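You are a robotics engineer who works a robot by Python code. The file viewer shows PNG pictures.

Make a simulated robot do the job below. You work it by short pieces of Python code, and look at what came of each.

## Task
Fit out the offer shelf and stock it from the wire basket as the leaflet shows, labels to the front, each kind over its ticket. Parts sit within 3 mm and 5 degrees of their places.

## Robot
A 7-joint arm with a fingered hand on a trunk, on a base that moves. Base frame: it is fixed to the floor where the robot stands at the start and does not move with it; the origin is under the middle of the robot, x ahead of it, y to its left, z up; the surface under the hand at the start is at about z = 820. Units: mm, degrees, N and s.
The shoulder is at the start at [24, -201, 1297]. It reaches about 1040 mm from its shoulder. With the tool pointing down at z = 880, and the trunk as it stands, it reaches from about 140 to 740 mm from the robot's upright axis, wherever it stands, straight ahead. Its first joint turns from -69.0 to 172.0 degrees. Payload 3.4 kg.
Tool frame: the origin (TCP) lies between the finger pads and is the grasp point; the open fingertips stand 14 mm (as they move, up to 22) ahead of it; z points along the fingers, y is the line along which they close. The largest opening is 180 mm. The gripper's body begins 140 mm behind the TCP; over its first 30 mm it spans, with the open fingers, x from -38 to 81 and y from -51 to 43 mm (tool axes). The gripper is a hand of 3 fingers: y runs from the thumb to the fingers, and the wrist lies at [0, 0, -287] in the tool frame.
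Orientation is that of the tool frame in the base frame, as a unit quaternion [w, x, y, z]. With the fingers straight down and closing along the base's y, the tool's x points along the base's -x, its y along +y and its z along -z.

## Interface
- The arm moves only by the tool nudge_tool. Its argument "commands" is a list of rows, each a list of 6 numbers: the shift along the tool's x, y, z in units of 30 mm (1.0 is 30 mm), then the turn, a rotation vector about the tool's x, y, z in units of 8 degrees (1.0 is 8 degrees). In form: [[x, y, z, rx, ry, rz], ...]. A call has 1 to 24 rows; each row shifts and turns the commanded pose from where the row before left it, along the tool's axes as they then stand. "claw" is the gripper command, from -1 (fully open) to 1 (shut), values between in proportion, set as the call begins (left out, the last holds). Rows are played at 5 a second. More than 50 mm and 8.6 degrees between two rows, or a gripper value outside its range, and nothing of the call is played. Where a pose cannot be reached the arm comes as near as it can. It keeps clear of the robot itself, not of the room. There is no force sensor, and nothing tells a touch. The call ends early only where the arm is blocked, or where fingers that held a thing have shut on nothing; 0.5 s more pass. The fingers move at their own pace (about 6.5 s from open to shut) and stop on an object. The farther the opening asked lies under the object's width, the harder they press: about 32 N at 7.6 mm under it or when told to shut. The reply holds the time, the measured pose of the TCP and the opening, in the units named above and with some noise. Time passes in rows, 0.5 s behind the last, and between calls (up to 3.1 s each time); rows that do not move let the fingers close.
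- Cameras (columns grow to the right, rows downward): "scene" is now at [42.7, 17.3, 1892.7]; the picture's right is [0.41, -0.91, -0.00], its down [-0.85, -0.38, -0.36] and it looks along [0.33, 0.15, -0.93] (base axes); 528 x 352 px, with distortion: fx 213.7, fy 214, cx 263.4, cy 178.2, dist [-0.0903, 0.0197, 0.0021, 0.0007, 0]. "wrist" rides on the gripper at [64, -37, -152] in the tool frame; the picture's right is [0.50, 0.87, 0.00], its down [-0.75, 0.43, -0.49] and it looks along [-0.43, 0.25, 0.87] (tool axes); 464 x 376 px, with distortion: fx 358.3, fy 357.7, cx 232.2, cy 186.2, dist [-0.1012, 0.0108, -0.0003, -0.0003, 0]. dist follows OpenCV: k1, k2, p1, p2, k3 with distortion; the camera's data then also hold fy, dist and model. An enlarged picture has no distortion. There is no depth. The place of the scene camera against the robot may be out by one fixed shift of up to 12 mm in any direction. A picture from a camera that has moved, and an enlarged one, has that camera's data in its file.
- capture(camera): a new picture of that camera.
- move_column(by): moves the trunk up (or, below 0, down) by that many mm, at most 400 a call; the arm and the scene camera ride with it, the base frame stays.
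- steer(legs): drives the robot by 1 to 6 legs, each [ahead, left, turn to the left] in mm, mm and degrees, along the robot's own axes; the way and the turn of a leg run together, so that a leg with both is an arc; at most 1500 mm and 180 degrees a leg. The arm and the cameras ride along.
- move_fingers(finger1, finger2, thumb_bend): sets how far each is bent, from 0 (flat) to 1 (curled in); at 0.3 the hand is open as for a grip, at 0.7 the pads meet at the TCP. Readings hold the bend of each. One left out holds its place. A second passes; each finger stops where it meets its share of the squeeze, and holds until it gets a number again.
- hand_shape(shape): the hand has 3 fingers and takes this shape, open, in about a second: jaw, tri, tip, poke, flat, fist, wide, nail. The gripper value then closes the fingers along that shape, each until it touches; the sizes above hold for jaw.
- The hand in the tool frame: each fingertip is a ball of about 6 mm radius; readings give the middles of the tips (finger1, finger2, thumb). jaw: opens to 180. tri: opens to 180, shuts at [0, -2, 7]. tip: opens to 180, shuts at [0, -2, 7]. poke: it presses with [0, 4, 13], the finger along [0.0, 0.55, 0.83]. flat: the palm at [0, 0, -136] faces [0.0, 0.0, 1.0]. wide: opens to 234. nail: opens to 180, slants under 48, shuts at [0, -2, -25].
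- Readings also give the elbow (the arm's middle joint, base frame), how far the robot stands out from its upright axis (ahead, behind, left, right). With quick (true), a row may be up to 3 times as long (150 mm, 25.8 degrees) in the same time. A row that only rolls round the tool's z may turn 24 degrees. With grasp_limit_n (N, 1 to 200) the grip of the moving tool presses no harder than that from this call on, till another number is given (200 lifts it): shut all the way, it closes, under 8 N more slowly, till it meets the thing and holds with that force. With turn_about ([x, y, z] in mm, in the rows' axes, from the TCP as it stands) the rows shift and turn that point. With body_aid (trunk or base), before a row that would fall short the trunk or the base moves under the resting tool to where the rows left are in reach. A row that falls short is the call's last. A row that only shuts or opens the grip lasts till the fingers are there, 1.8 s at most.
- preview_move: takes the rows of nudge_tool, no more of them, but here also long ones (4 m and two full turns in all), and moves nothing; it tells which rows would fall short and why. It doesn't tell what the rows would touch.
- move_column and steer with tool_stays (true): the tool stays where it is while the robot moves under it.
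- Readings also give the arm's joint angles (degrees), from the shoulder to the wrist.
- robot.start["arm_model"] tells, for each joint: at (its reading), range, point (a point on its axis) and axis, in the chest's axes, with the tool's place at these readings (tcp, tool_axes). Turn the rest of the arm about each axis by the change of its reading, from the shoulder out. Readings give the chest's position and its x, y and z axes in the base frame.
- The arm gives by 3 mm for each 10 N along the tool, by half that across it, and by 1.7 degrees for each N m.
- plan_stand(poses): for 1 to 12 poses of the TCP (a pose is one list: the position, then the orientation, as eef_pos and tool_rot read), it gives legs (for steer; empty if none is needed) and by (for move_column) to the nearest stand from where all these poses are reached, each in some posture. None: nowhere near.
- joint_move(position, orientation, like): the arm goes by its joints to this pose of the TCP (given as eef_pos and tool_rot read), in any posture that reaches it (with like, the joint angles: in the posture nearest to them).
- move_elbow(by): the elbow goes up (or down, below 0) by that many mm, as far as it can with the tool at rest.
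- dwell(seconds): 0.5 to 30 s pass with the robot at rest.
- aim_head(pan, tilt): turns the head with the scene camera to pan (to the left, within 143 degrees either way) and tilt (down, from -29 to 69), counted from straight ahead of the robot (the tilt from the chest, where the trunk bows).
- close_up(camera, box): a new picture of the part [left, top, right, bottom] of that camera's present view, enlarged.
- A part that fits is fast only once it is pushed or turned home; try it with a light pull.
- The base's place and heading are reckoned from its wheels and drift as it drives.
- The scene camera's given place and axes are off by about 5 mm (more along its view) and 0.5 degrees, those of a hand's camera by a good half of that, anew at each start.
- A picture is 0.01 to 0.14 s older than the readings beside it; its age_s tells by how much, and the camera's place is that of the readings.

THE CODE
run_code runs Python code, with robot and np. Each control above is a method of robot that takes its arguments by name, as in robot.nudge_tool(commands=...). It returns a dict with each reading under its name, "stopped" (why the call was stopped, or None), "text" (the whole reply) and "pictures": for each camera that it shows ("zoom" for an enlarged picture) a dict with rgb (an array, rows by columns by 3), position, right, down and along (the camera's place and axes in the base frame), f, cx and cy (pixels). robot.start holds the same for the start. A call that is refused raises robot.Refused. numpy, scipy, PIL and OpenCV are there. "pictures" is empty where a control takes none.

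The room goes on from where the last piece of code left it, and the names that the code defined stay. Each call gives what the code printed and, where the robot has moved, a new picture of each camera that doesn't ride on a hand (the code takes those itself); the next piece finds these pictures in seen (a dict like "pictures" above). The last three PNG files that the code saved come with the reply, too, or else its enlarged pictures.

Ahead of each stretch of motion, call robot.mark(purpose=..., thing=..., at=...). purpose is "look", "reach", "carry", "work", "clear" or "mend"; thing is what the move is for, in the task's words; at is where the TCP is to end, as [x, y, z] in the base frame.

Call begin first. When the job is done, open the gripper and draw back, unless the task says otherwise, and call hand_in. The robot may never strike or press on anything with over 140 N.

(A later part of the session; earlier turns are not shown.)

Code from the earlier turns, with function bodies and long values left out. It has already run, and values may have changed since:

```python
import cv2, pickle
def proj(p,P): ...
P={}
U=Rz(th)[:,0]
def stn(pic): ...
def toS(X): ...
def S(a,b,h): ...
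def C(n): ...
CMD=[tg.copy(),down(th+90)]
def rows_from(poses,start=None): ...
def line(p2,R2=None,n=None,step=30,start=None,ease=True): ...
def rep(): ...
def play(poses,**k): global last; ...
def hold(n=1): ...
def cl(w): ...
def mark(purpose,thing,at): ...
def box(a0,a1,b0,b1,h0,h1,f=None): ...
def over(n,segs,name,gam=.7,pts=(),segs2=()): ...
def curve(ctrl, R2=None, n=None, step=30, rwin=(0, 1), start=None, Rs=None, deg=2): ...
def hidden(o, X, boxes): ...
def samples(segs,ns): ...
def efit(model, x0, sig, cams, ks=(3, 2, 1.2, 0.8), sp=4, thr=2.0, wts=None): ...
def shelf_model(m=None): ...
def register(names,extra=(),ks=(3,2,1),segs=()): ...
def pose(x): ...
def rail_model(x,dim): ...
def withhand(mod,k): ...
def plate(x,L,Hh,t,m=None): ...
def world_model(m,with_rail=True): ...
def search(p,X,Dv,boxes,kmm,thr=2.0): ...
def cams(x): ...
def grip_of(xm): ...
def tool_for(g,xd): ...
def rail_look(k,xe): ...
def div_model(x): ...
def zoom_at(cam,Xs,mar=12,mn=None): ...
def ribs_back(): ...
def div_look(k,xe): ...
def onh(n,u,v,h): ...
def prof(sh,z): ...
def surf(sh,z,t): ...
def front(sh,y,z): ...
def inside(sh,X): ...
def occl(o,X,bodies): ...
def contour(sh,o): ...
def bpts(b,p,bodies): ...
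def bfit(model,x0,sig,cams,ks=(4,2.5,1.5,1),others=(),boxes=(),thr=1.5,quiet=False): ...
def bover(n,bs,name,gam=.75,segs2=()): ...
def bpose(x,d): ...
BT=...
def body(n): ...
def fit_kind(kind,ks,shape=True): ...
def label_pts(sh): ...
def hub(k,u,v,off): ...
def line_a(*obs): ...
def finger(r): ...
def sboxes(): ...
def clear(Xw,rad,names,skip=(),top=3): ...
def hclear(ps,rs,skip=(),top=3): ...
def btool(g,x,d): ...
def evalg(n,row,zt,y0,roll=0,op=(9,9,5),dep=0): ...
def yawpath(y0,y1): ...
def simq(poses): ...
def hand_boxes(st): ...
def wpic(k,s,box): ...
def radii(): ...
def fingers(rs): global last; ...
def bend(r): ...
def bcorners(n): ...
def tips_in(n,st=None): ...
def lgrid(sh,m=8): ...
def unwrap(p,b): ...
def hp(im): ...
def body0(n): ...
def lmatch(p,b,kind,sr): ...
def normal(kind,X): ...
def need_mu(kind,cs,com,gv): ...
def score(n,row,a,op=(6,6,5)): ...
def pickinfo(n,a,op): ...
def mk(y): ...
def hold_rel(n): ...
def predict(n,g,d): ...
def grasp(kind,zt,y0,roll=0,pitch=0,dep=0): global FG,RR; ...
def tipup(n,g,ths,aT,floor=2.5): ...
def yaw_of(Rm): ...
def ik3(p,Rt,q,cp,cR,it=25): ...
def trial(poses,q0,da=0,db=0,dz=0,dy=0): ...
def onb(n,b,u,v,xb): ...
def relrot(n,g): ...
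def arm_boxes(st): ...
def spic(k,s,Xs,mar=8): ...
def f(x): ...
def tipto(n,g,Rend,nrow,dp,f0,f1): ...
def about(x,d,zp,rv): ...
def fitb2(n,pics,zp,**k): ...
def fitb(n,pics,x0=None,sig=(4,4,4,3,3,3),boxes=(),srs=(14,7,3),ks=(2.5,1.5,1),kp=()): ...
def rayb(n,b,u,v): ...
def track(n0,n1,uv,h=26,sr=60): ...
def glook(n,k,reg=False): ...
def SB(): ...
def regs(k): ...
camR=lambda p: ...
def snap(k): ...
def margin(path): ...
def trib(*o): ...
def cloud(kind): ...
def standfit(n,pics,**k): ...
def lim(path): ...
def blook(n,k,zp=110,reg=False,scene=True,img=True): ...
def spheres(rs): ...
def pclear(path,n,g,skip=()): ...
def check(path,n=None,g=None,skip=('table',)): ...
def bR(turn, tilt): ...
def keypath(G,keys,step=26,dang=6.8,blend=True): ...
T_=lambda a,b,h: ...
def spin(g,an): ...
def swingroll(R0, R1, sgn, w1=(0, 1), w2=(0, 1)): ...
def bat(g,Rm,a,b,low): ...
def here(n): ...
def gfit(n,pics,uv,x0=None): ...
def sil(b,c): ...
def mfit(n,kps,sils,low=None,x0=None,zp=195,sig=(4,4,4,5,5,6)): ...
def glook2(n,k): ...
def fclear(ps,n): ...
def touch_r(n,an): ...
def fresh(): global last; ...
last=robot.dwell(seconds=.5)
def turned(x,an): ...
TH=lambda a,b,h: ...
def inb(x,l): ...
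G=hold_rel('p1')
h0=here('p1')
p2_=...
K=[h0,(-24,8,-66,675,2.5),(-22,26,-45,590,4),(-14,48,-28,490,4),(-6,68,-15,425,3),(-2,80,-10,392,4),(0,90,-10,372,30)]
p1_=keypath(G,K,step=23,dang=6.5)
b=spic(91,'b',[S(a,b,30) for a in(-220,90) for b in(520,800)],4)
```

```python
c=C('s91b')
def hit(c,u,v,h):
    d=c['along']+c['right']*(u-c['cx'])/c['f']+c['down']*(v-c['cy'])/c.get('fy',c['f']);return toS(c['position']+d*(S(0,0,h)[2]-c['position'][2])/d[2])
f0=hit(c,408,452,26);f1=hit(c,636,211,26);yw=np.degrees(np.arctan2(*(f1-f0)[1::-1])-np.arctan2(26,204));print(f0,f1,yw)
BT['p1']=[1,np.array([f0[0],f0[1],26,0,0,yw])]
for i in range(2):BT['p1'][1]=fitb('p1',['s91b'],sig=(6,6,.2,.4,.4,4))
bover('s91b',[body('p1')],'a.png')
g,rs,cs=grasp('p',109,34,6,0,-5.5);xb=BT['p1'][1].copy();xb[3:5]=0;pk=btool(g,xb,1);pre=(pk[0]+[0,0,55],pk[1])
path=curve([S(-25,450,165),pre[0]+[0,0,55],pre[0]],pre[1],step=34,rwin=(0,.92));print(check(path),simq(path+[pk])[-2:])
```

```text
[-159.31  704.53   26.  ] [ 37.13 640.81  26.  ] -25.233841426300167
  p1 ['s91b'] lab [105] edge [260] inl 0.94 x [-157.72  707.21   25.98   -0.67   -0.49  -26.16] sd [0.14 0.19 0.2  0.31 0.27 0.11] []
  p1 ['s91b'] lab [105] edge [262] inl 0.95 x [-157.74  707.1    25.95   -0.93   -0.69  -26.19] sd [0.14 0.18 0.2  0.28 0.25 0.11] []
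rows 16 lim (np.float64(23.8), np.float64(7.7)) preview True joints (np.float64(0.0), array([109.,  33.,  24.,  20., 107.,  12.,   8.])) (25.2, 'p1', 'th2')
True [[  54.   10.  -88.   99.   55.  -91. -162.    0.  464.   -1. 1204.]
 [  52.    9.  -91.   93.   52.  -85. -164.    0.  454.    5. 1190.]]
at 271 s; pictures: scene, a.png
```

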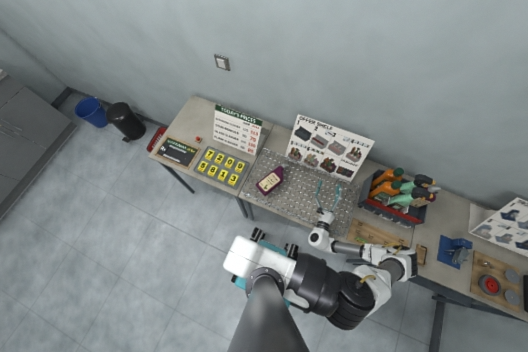

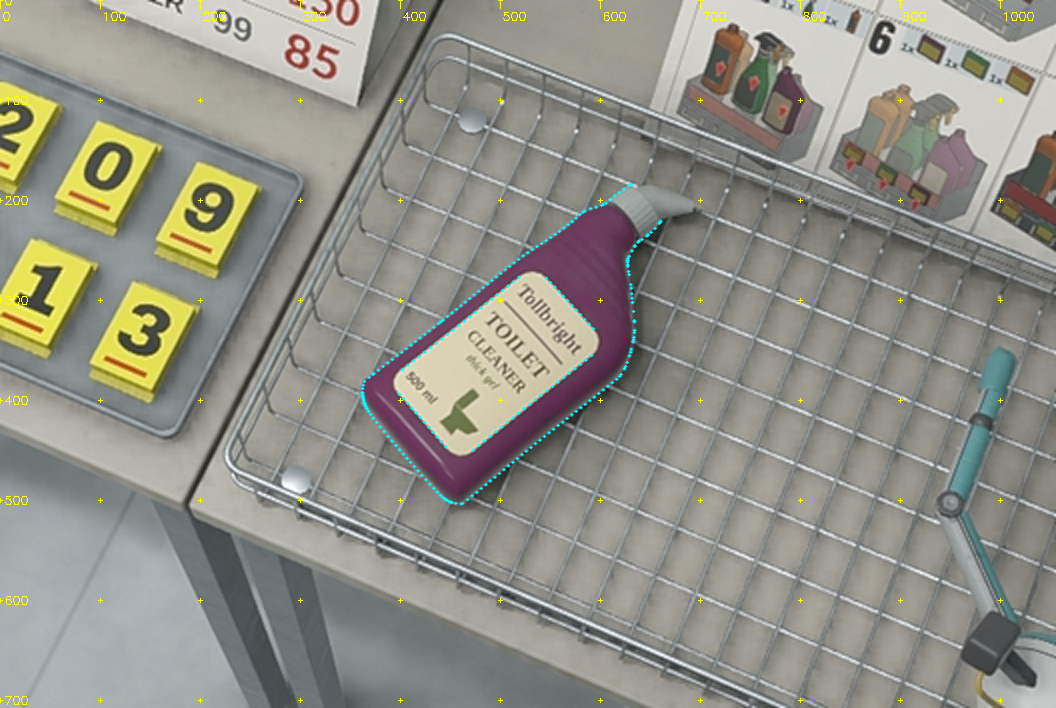

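```python
mark('mend','purple toilet cleaner',pk[0])
if play(path):
    fingers(rs+[9,9,4])
    snap(92);a=wpic(92,'a',[0,0,463,375]);xb=fitb('p1',[a],sig=(3,3,.5,.5,.5,2));xb[3:5]=0;BT['p1'][1]=xb
    e=np.array(last['eef_pos'])-CMD[0];pk=btool(g,xb,1);pk=(pk[0]-.5*e,pk[1])
    play(line(*pk,n=4));fingers([28.5,24.5,73]);fingers([25,21,66])
    blook('p1',93,scene=False);print(hold_rel('p1')[0])
```

```text
t 274.6 stopped None pos [536.1 358.4 908. ] S [-76.26 628.24  86.75] err [-1.29 -0.38  0.29] rot err [ 0.1  -0.13  0.06] w 80.4 bend [0.61, 0.63, 0.39] tips [[22.7, 13.7, 6.8], [-19.5, 11.4, 6.8], [0.3, -78.4, 5.6]] q [59.0, 10.3, -92.5, 100.2, 58.4, -87.9, -159.0]
t 275.6 stopped None pos [536.7 357.5 909.4] S [-75.75 627.28  88.15] err [-0.69 -1.28  1.69] rot err [ 0.08 -0.24  0.06] w 99.3 bend [0.55, 0.56, 0.33] tips [[34.5, 19.7, 6.8], [-33.7, 18.6, 6.8], [0.1, -90.0, 6.4]] q [59.0, 10.3, -92.5, 100.2, 58.3, -87.8, -159.0]
   radii [39.73 38.49 90.  ] asked [40.5 36.5 89. ]
  p1 ['w92a'] lab [101] edge [200] inl 0.98 x [-156.76  707.95   26.13   -0.1     0.57  -26.04] sd [0.15 0.14 0.2  0.22 0.17 0.08] []
t 277.0 stopped None pos [537.2 361.3 851.3] S [-74.88 631.02  30.05] err [-1.62  0.7  -0.74] rot err [ 0.1  -0.13 -0.1 ] w 99.3 bend [0.55, 0.56, 0.33] tips [[34.5, 19.7, 6.8], [-33.7, 18.6, 6.8], [0.1, -90.0, 6.4]] q [55.7, 8.8, -95.7, 93.4, 55.0, -82.3, -161.5]
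t 279.0 stopped None pos [536.1 360.4 851.5] S [-76.07 630.23  30.25] err [-2.72 -0.2  -0.54] rot err [-0.24 -0.08  0.02] w 85.1 bend [0.6, 0.62, 0.39] tips [[25.0, 12.5, 7.7], [-21.5, 9.9, 6.6], [-0.1, -84.2, 5.3]] q [55.7, 8.5, -95.8, 93.1, 55.0, -82.5, -161.4]
   radii [27.95 23.67 84.2 ] asked [28.5, 24.5, 73]
t 280.0 stopped None pos [537.2 360.9 852.2] S [-74.92 630.62  30.95] err [-1.62  0.3   0.16] rot err [-0.26 -0.2  -0.1 ] w 83.3 bend [0.6, 0.62, 0.39] tips [[23.8, 15.9, 10.2], [-20.2, 15.6, 7.9], [-0.7, -80.2, 6.1]] q [55.8, 8.6, -95.8, 93.2, 55.0, -82.5, -161.4]
   radii [28.62 25.52 80.2 ] asked [25, 21, 66]
  p1 ['w93a'] lab [103] edge [102] inl 0.97 x [-157.89  708.58   25.86    0.18   -0.19  -27.63] sd [0.16 0.13 0.18 0.2  0.15 0.07] []
  p1 ['w93a'] lab [103] edge [102] inl 0.97 x [-157.9   708.59   25.86    0.18   -0.19  -27.62] sd [0.16 0.14 0.18 0.21 0.15 0.07] []
tips in bottle [[5.1, -43.3, 135.4], [2.9, -48.7, 91.7], [1.7, 48.8, 98.5]] dist [1.36 3.36 3.37]
[ -4.78 -30.26 111.29]
at 280 s; pictures: scene, a.png
```

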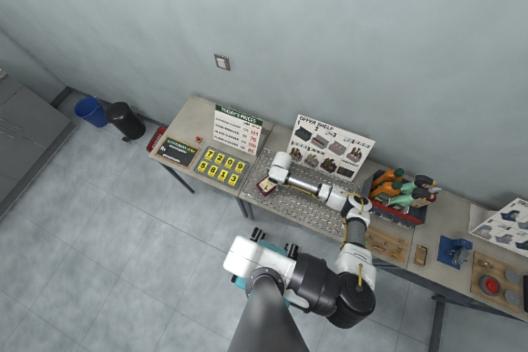

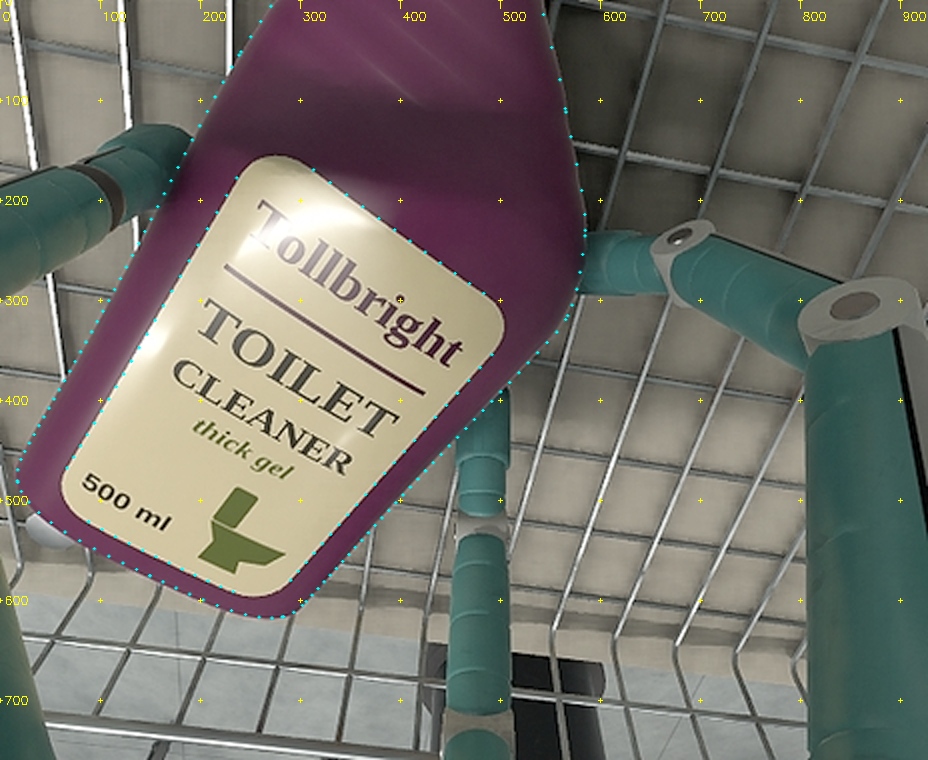

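```python
G=hold_rel('p1');h0=here('p1');print(h0)
p1_=keypath(G,[h0,(-27,9,-55,642,1.2),(-25,22,-45,608,2.5)],step=13,dang=5)
if check(p1_,'p1',G):
    mark('carry','purple toilet cleaner',T_(47.8,-105.9,58)[0])
    play(p1_);predict('p1',G,1);blook('p1',94,scene=False);relrot('p1',G)
```

```text
(np.float64(-27.62414195822235), np.float64(0.13690267027212927), np.float64(-60.43835527220768), np.float64(657.5818222349342), np.float64(0.18293211855552727))
rows 6 lim (np.float64(12.9), np.float64(4.5)) preview True joints (np.float64(0.0), array([107.,  32.,  38.,  38., 111.,  25.,  13.])) ((6.8, 'rimB'), (19.3, 'table', 'f22'))
t 282.3 stopped None pos [556.6 312.  890.7] S [-60.34 580.07  69.45] err [-1.93 -0.94 -0.49] rot err [0.33 0.09 0.28] w 83.2 bend [0.6, 0.62, 0.39] tips [[21.7, 14.9, 9.2], [-19.2, 15.0, 8.0], [0.0, -80.1, 5.9]] q [58.9, 11.4, -105.8, 106.3, 36.7, -93.4, -149.4]
  predicted [-137.43  651.1    23.82   -4.8   -21.65  -24.69]
  p1 ['w94a'] lab [105] edge [86] inl 0.97 x [-138.29  652.06   21.52   -3.93  -22.85  -25.03] sd [0.15 0.16 0.19 0.23 0.14 0.07] []
  p1 ['w94a'] lab [105] edge [86] inl 0.97 x [-138.29  652.06   21.51   -3.93  -22.85  -25.03] sd [0.15 0.16 0.19 0.23 0.14 0.07] []
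tips in bottle [[4.3, -42.8, 135.5], [2.1, -48.8, 95.1], [1.6, 48.1, 100.4]] dist [0.96 3.49 2.6 ]
  turned in hand (bottle axes x back,y left,z up) [ 0.57 -0.97  1.  ] TCP in bottle [ -5.08 -29.54 113.65] lowest 0.3
at 282 s; pictures: scene, a.png
```

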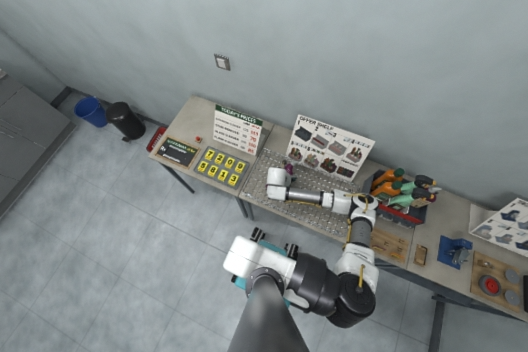

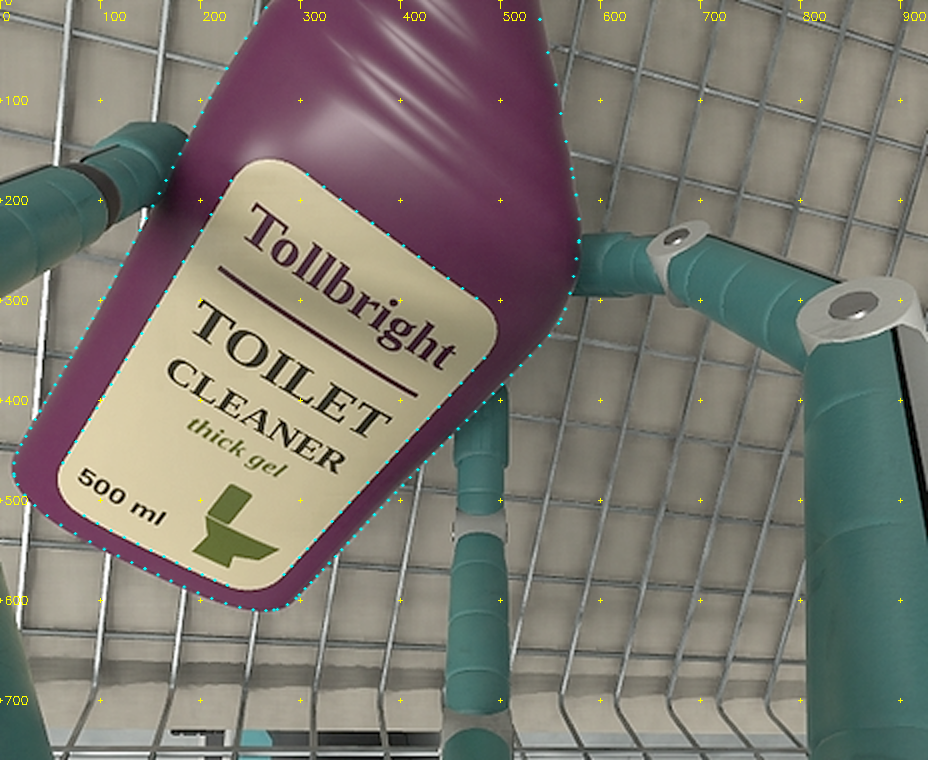

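```python
G=hold_rel('p1');print(hclear(T_(47.8,-105.9,58.5),None,skip=['p1'],top=3),hclear(T_(47.8,-105.9,58.5),np.array([38,33,88.]),skip=['p1'],top=3));h0=here('p1')
p1_=keypath(G,[h0,(-19,40,-32,535,6),(-10,60,-20,465,5),(-3,78,-10,420,3.5),(0,90,-10,400,30)],step=18,dang=6)
if check(p1_,'p1',G):
    play(p1_);predict('p1',G,0);blook('p1',95);relrot('p1',G)
```

```text
[(7.3, 'wallR', 'f21'), (9.3, 'g6', 'th2'), (19.5, 'rail', 'f21')] [(2.5, 'g6', 'th2'), (2.9, 'wallR', 'f21'), (14.2, 'rail', 'f21')]
rows 15 lim (np.float64(20.2), np.float64(6.5)) preview True joints (np.float64(0.0), array([104.,  35.,   3.,  26., 119.,  10.,  23.])) ((43.5, 'rimB'), (31.8, 'rimF', 'body'))
t 286.0 stopped None pos [621.3 107.2 963.4] S [-15.72 369.98 142.15] err [-0.59 -0.54 -1.5 ] rot err [0.01 0.11 0.07] w 82.7 bend [0.62, 0.63, 0.39] tips [[18.7, 13.8, 9.2], [-18.0, 14.5, 7.1], [-0.3, -82.0, 6.3]] q [46.4, 37.6, -126.8, 97.1, -54.2, -97.3, -143.5]
  predicted [-10. 400.  30.  -0.   0.   0.]
  p1 ['w95a', 's95a'] lab [105, 105] edge [78, 209] inl 0.69 x [-13.65 406.75  27.39   2.48   0.72  -0.49] sd [0.13 0.13 0.11 0.06 0.06 0.19] []
  p1 ['w95a', 's95a'] lab [105, 105] edge [78, 209] inl 0.68 x [-13.65 406.76  27.38   2.48   0.73  -0.49] sd [0.13 0.13 0.11 0.06 0.06 0.19] []
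tips in bottle [[6.0, -42.0, 137.1], [3.5, -49.5, 101.2], [3.9, 48.7, 100.8]] dist [1.27 4.02 3.23]
  turned in hand (bottle axes x back,y left,z up) [ 2.48  0.73 -0.49] TCP in bottle [ -2.63 -31.24 117.71] lowest 25.6
at 286 s; pictures: scene, a.png, b.png
```

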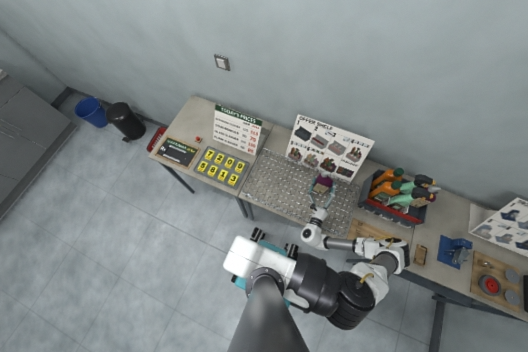

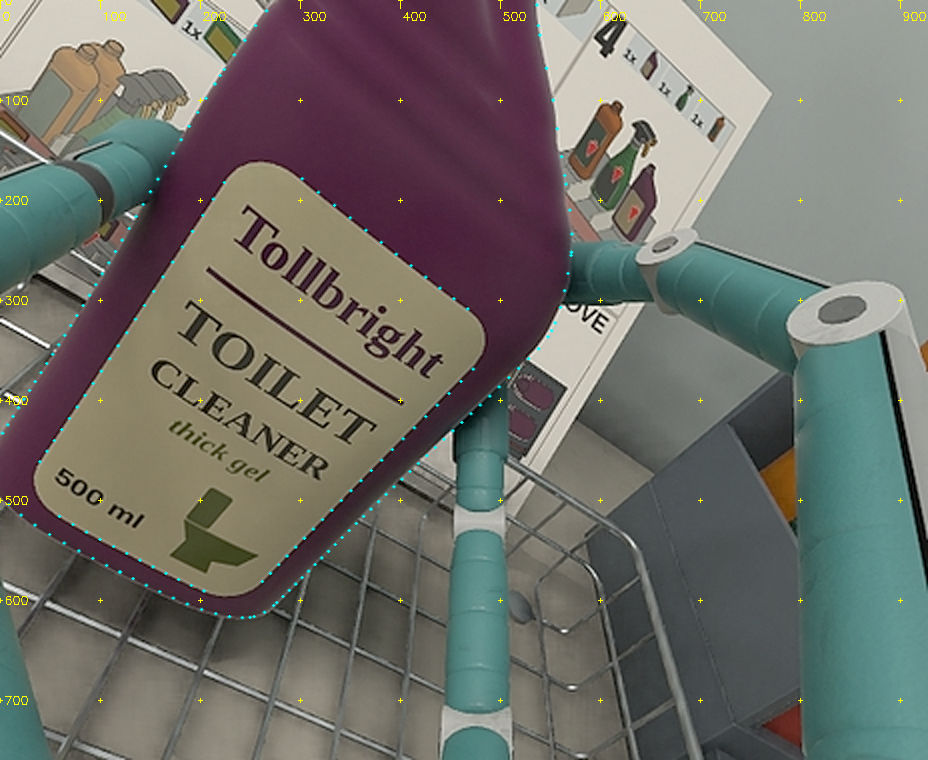

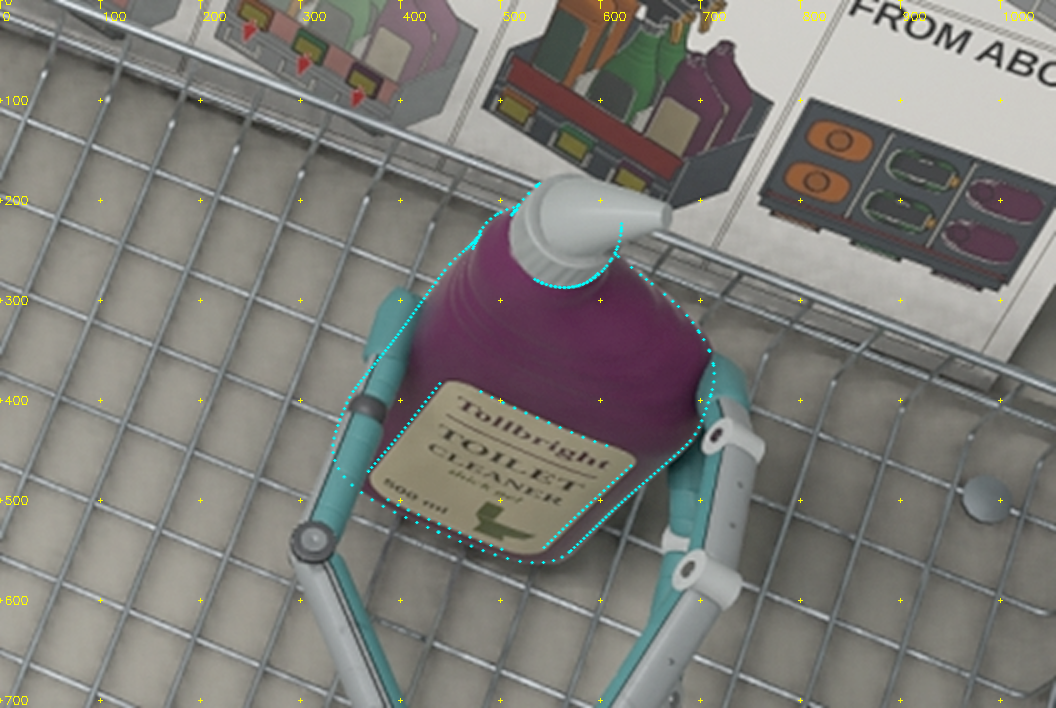

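```python
def drift(a,b):
    ga,gb=[cv2.cvtColor(P[k]['rgb'],cv2.COLOR_RGB2GRAY) for k in(a,b)];m=np.zeros_like(ga);m[200:560,80:440]=255
    p=cv2.goodFeaturesToTrack(ga,60,.05,12,mask=m);q,st,_=cv2.calcOpticalFlowPyrLK(ga,gb,p,None);M,_=cv2.estimateAffinePartial2D(p[st>0],q[st>0]);print('  label moved px',np.median((q-p)[st>0],0),'deg',np.degrees(np.arctan2(M[1,0],M[0,0])).round(2))
last=robot.dwell(seconds=.5);rep();snap(96);wpic(96,'a',[0,0,463,375]);drift('w95a','w96a');drift('w54a','w55a');drift('w53a','w54a')
```

```text
t 286.5 stopped None pos [621.4 107.3 963.4] S [-15.61 370.07 142.15] err [-0.49 -0.44 -1.5 ] rot err [0.02 0.04 0.24] w 82.7 bend [0.62, 0.63, 0.39] tips [[18.7, 13.8, 9.2], [-18.0, 14.5, 7.1], [-0.3, -82.0, 6.3]] q [46.3, 37.5, -126.8, 97.0, -54.2, -97.3, -143.5]
  label moved px [-0.04 -0.02] deg -0.0
  label moved px [-1.23  0.06] deg 0.13
  label moved px [-4.75  1.66] deg 0.13
at 287 s; pictures: scene, 882_zoom.png
```

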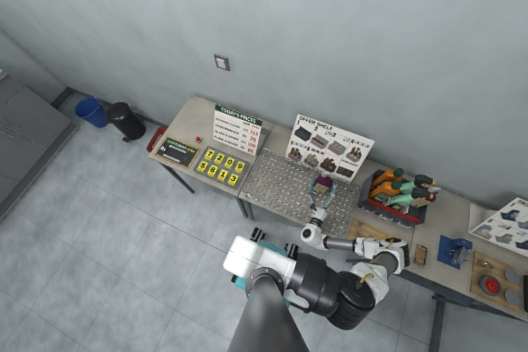

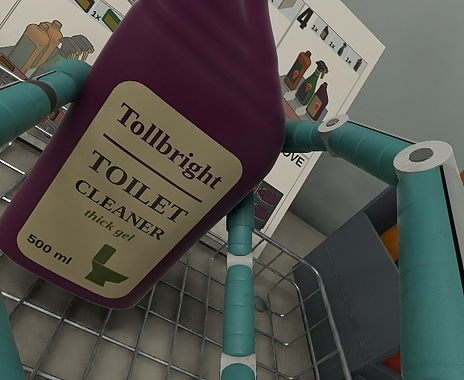

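```python
BT['p1'][1]=fitb('p1',['w96a']);G=hold_rel('p1')
path=curve([T_(-18,375,95)[0],T_(-50,240,112)[0],T_(-50,20,122)[0],T_(-42,-108,138)[0],T_(46,-107,139)[0]],T_(0,0,0)[1],step=27,rwin=(0,.5))
print(simq(path)[::4,:8])
if check(path,'p1',G) and len(path)<=24:
    play(path);predict('p1',G,0);blook('p1',97,reg=True);relrot('p1',G);drift('w96a','w97a')
```

```text
p1 ['w96a'] lab [105] edge [78] inl 0.98 x [-13.39 406.76  26.99   2.26   0.88  -0.59] sd [0.18 0.18 0.15 0.08 0.13 0.23] []
[[  47.   40. -126.  100.  -55.  -97. -145.    0.]
 [  48.   54. -123.  111.  -62.  -92. -147.    0.]
 [  47.   72. -121.  111.  -72.  -81. -136.    0.]
 [  47.   85. -117.  100.  -82.  -71. -116.    0.]
 [  46.   90. -112.   85.  -92.  -65.  -95.    0.]
 [  48.   86. -105.   70.  -98.  -58.  -82.    0.]]
rows 23 lim (np.float64(33.2), np.float64(0.3)) preview True joints (np.float64(0.0), array([112.,  57.,  21.,  32.,  64.,  18.,  24.])) ((11.4, 'divR'), (17.5, 'g6', 'th2'))
t 292.3 stopped None pos [ 730.6 -392.4 1077.3] S [  44.81 -137.84  256.05] err [ 1.87  1.03 -0.92] rot err [ 0.19  0.27 -0.03] w 82.7 bend [0.62, 0.63, 0.39] tips [[18.2, 13.8, 7.7], [-17.8, 13.6, 7.4], [-0.3, -82.0, 6.3]] q [60.1, 83.2, -115.6, 68.6, -97.2, -55.5, -82.5]
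  predicted [  46. -107.  139.    0.    0.   -0.]
  n [473] med px 0.5 x [-0.19  0.54  0.61 -0.02  0.   -0.  ] sd [0.9  0.84 0.87 0.04 0.04 0.04]
  p1 ['w97a', 's97a'] lab [105, 74] edge [71, 209] inl 0.8 x [  45.81 -104.64  139.52    0.64    0.98   -0.04] sd [0.15 0.13 0.09 0.07 0.08 0.17] []
  p1 ['w97a', 's97a'] lab [105, 74] edge [71, 209] inl 0.81 x [  45.81 -104.64  139.52    0.64    0.99   -0.04] sd [0.15 0.13 0.09 0.07 0.08 0.17] []
tips in bottle [[4.4, -42.1, 137.4], [4.4, -48.7, 102.0], [4.4, 48.5, 101.2]] dist [1.43 3.15 3.07]
  turned in hand (bottle axes x back,y left,z up) [ 0.64  0.99 -0.04] TCP in bottle [ -4.96 -32.74 117.75] lowest 138.9
  label moved px [-3.    0.23] deg 0.42
at 292 s; pictures: scene, a.png, b.png
```

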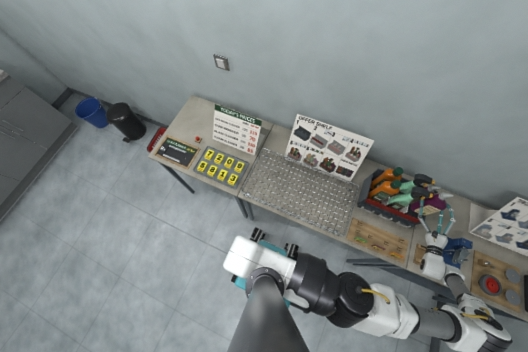

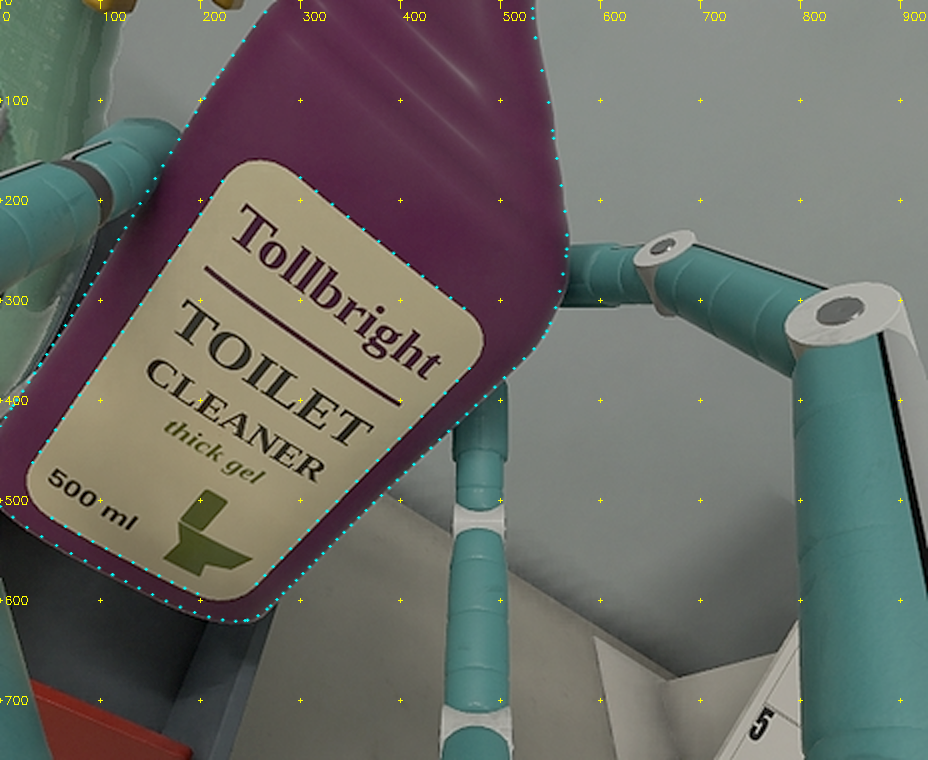

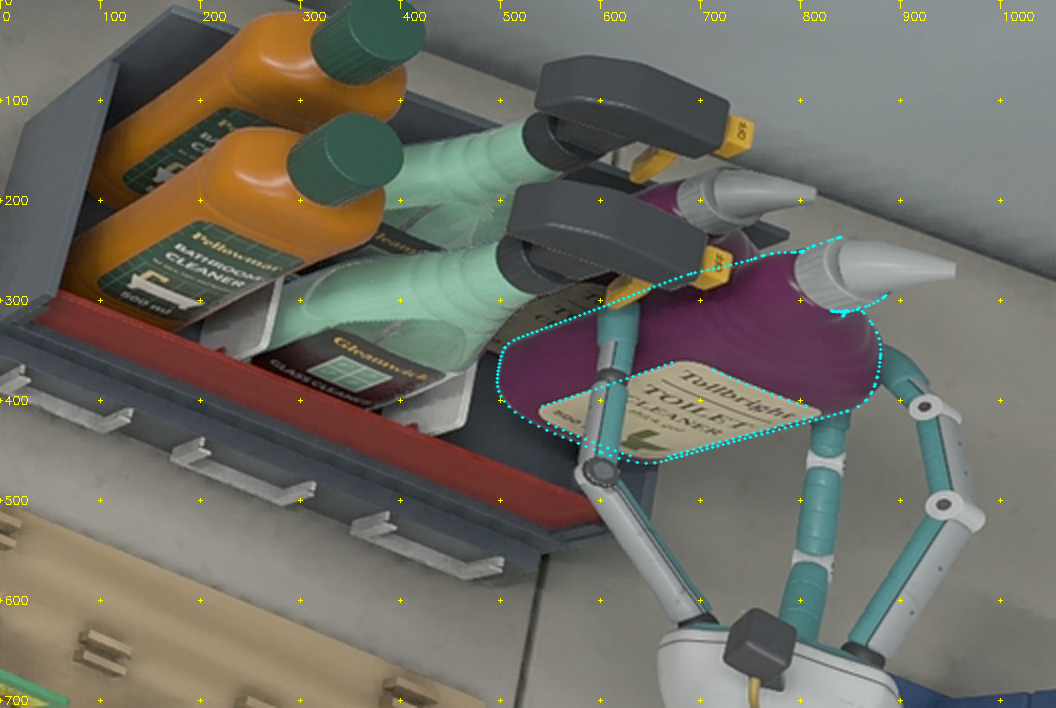

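```python
G=hold_rel('p1')
path=curve([T_(47.5,-106,120)[0],T_(47.5,-106,63)[0]],T_(0,0,0)[1],step=17,rwin=(0,.35))
print(hclear(T_(47.5,-106,58.5),np.array([36,31,88.]),skip=['p1'],top=3))
if check(path,'p1',G):
    play(path);predict('p1',G,0);blook('p1',98,reg=True);relrot('p1',G);drift('w97a','w98a')
```

```text
[(6.5, 'g6', 'th2'), (10.2, 'wallR', 'f21'), (18.2, 'divR', 'th2')]
rows 5 lim (np.float64(18.9), np.float64(0.7)) preview True joints (np.float64(0.0), array([112.,  66.,  32.,  50.,  68.,  50.,  90.])) ((4.9, 'base'), (12.4, 'g6', 'th2'))
t 293.8 stopped None pos [ 729.5 -390.9 1000. ] S [  43.86 -136.24  178.75] err [ 1.07  2.61 -2.  ] rot err [0.12 0.17 0.2 ] w 82.7 bend [0.62, 0.63, 0.39] tips [[18.2, 13.8, 7.7], [-16.9, 12.8, 7.0], [-0.3, -82.0, 6.3]] q [48.8, 71.5, -116.3, 54.1, -90.2, -65.7, -80.5]
  predicted [  47.5 -106.    63.     0.    -0.    -0. ]
  n [468] med px 0.49 x [-0.16  0.41  0.52  0.   -0.01 -0.04] sd [0.88 0.8  0.77 0.04 0.04 0.04]
  p1 ['w98a', 's98a'] lab [81, 0] edge [80, 162] inl 0.82 x [  47.   -104.17   61.93   -0.02    0.17   -0.13] sd [0.27 0.2  0.09 0.1  0.13 0.22] []
  p1 ['w98a', 's98a'] lab [81, 0] edge [80, 162] inl 0.8 x [  46.99 -104.16   61.92   -0.01    0.18   -0.14] sd [0.27 0.2  0.09 0.1  0.13 0.22] []
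tips in bottle [[3.9, -42.3, 137.4], [3.7, -47.9, 102.7], [3.5, 48.3, 101.1]] dist [1.41 2.49 2.95]
  turned in hand (bottle axes x back,y left,z up) [-0.01  0.18 -0.14] TCP in bottle [ -4.73 -34.61 118.81] lowest 61.9
  label moved px [-0.39  0.05] deg 0.06
at 294 s; pictures: scene, a.png, b.png
```

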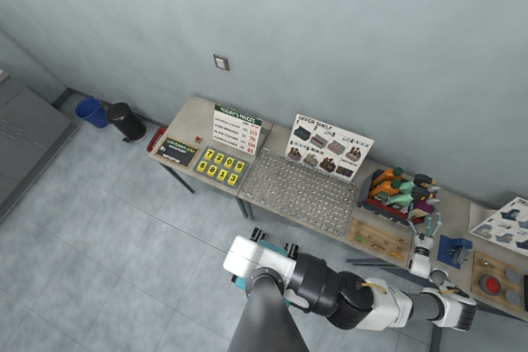

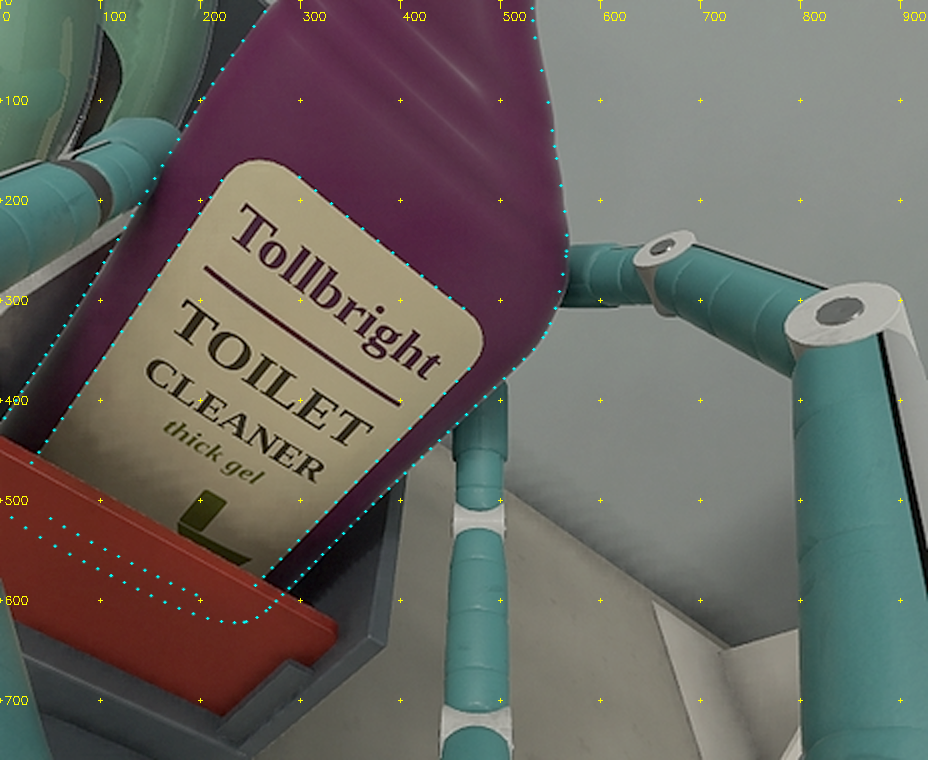

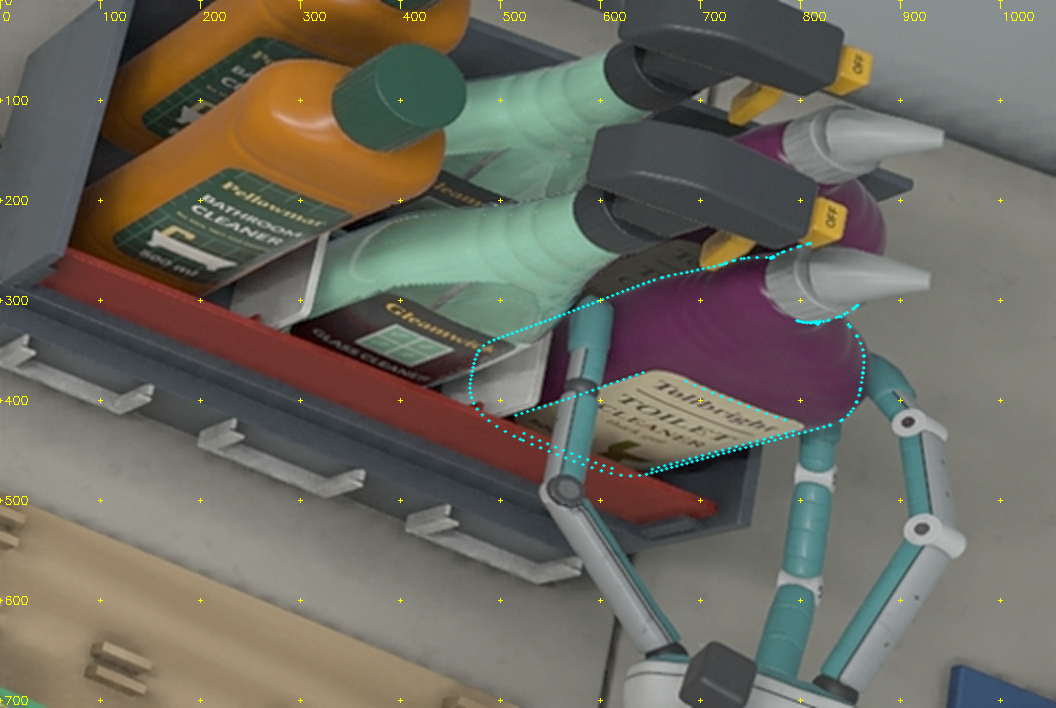

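```python
G1=hold_rel('p1');G=((G[0]+2*G1[0])/3,G1[1])
play(line(*T_(47.6,-106,58.3),n=2));predict('p1',G,0);BT['p1'][1][2]=58.1
mark('clear','purple toilet cleaner',CMD[0]-70*U+[0,0,15])
fingers([37,33,87.5])
snap(99);a=wpic(99,'a',[0,0,463,375]);b=spic(99,'a',np.r_[bcorners('p1'),bcorners('g6'),[S(0,0,58),S(0,100,58)]],10);regs(99)
BT['p1'][1]=fitb('p1',[a,b],boxes=SB());tips_in('p1');x=standfit('g6',[b]);bover(a,[body('p1')],'a.png');bover(b,[body('p1'),body('g6')],'b.png')
print(hclear(CMD,None,top=4))
c=spic(99,'c',[S(a_,b_,h_) for a_ in(-215,0) for b_ in(-150,150) for h_ in(0,60)],3);over(c,[],'c.png')
```

```text
t 294.6 stopped None pos [ 729.3 -394.1  996.3] S [  43.35 -139.41  175.05] err [ 0.5   0.63 -1.71] rot err [0.11 0.11 0.08] w 82.7 bend [0.62, 0.63, 0.39] tips [[18.2, 13.8, 7.7], [-16.9, 12.8, 7.0], [-0.3, -82.0, 6.3]] q [47.9, 70.5, -116.2, 52.3, -89.8, -66.5, -79.8]
  predicted [  47.6 -106.    58.3   -0.    -0.    -0. ]
t 295.7 stopped None pos [ 729.9 -393.9  997.6] S [  43.97 -139.27  176.35] err [ 1.1   0.83 -0.41] rot err [0.35 0.03 0.02] w 97.3 bend [0.56, 0.58, 0.34] tips [[31.9, 20.3, 6.2], [-29.0, 16.6, 6.9], [0.2, -88.2, 6.6]] q [47.8, 70.3, -116.2, 51.9, -89.8, -66.5, -79.2]
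   radii [37.81 33.41 88.2 ] asked [37, 33, 87.5]
  n [466] med px 0.48 x [-0.17  0.34  0.54 -0.   -0.01 -0.03] sd [0.88 0.79 0.77 0.04 0.04 0.04]
  p1 ['w99a', 's99a'] lab [79, 0] edge [72, 167] inl 0.81 x [  48.06 -107.62   57.42   -0.24    0.14   -0.85] sd [0.28 0.23 0.1  0.11 0.13 0.24] []
tips in bottle [[1.7, -46.3, 154.0], [3.6, -53.7, 93.4], [2.5, 54.6, 103.1]] dist [13.36  8.34  9.05]
  g6 ['s99a'] lab [31] edge [237] inl 0.87 x [45.13 -0.08 58.1   0.   -0.02 -2.53] sd [0.14 0.14 0.05 0.03 0.03 0.3 ] []
  g6 ['s99a'] lab [32] edge [237] inl 0.87 x [45.14 -0.09 58.1  -0.   -0.02 -2.55] sd [0.14 0.14 0.05 0.03 0.03 0.3 ] []
[(0.0, 'p1', 'th2'), (7.6, 'g6', 'th2'), (11.1, 'wallR', 'f21'), (18.8, 'divR', 'th2')]
at 296 s; pictures: scene, a.png, b.png, c.png
```

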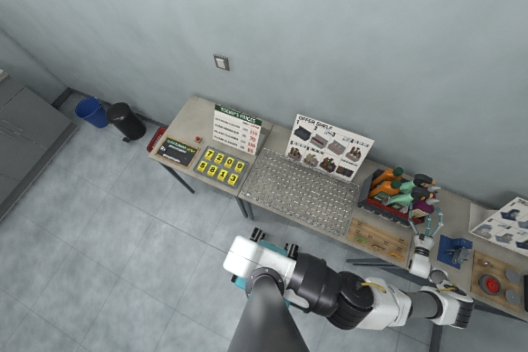

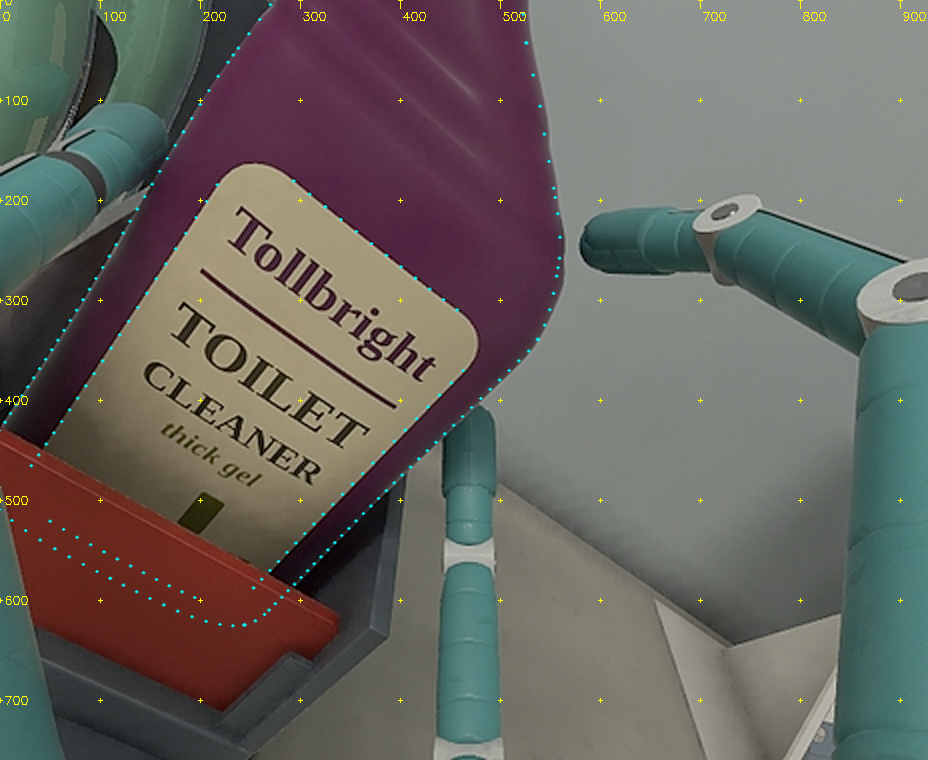

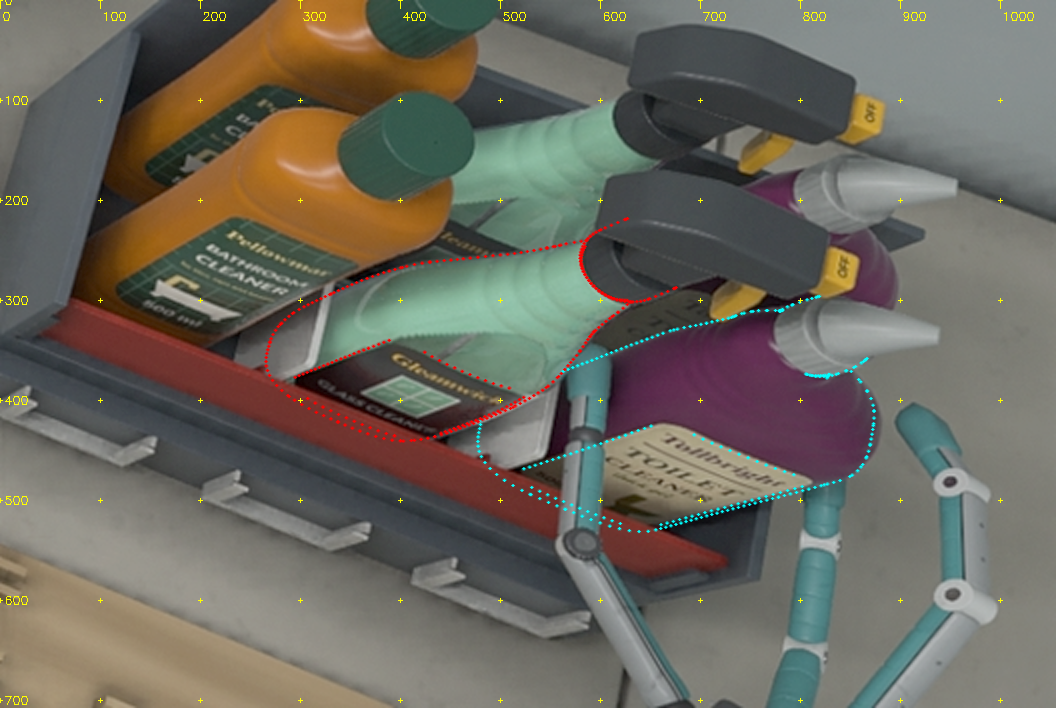

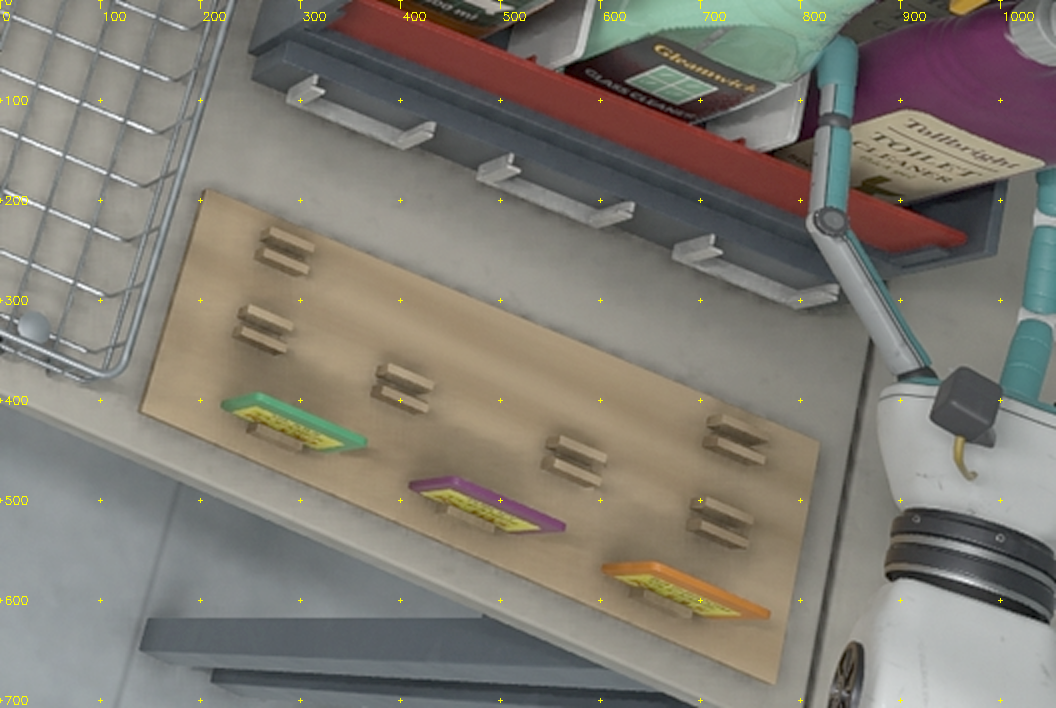

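```python
BT['p1'][1][2:5]=[58.1,0,0];BT['g6'][1][:2]=[45.3,.1]
a=spic(99,'d',[S(a_,b_,h_) for a_ in(-25,-10) for b_ in(-38,38) for h_ in(0,42)],1);over(a,[],'a.png')
a=spic(99,'e',[S(a_,b_,h_) for a_ in(-200,-190) for b_ in(-135,35) for h_ in(0,58)],1);over(a,[],'b.png')
best=[]
for n in P:
    if n[0]!='w':continue
    try:c=C(n)
    except Exception as e:continue
    for b_ in(105.7,0,-105.7):
        X=np.array([S(-18,b_+s,30) for s in(-33,33)])
        if ((X-c['position'])@c['along']<30).any():continue
        uv=proj(c,X);hh,ww=c['rgb'].shape[:2]
        if (uv>10).all() and (uv<[ww-10,hh-10]).all():best.append((round(float(np.linalg.norm(uv[0]-uv[1])/66),1),n,b_,toS(c['position']).round(0).tolist()))
print(sorted(best)[::-1][:20])
```

```text
[(6.2, 'w7b', 0, [49.0, -62.0, 281.0]), (5.8, 'w6b', 0, [47.0, -62.0, 302.0]), (5.6, 'w5b', 0, [45.0, -64.0, 312.0]), (4.5, 'w0d', -105.7, [-320.0, 78.0, 495.0]), (4.3, 'w0c', 0, [-320.0, 78.0, 495.0]), (4.1, 'w0d', 0, [-320.0, 78.0, 495.0]), (4.0, 'w0c', 105.7, [-320.0, 78.0, 495.0]), (3.8, 'w8a', 105.7, [50.0, -65.0, 241.0]), (3.8, 'w2d', 105.7, [-69.0, -59.0, 371.0]), (3.6, 'w7a', 105.7, [49.0, -62.0, 281.0]), (3.4, 'w1d', 105.7, [-170.0, 300.0, 495.0]), (2.7, 'w5f', 0, [45.0, -64.0, 312.0]), (2.0, 'w5f', 105.7, [45.0, -64.0, 312.0]), (1.5, 'w8', 0, [50.0, -65.0, 241.0]), (1.3, 'w7', 0, [49.0, -62.0, 281.0]), (1.3, 'w6', 0, [47.0, -62.0, 302.0]), (1.2, 'w5', 0, [45.0, -64.0, 312.0]), (1.1, 'w3', 105.7, [-71.0, -63.0, 259.0]), (1.0, 'w8', 105.7, [50.0, -65.0, 241.0]), (1.0, 'w7', 105.7, [49.0, -62.0, 281.0])]
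at 296 s; pictures: a.png, b.png
```

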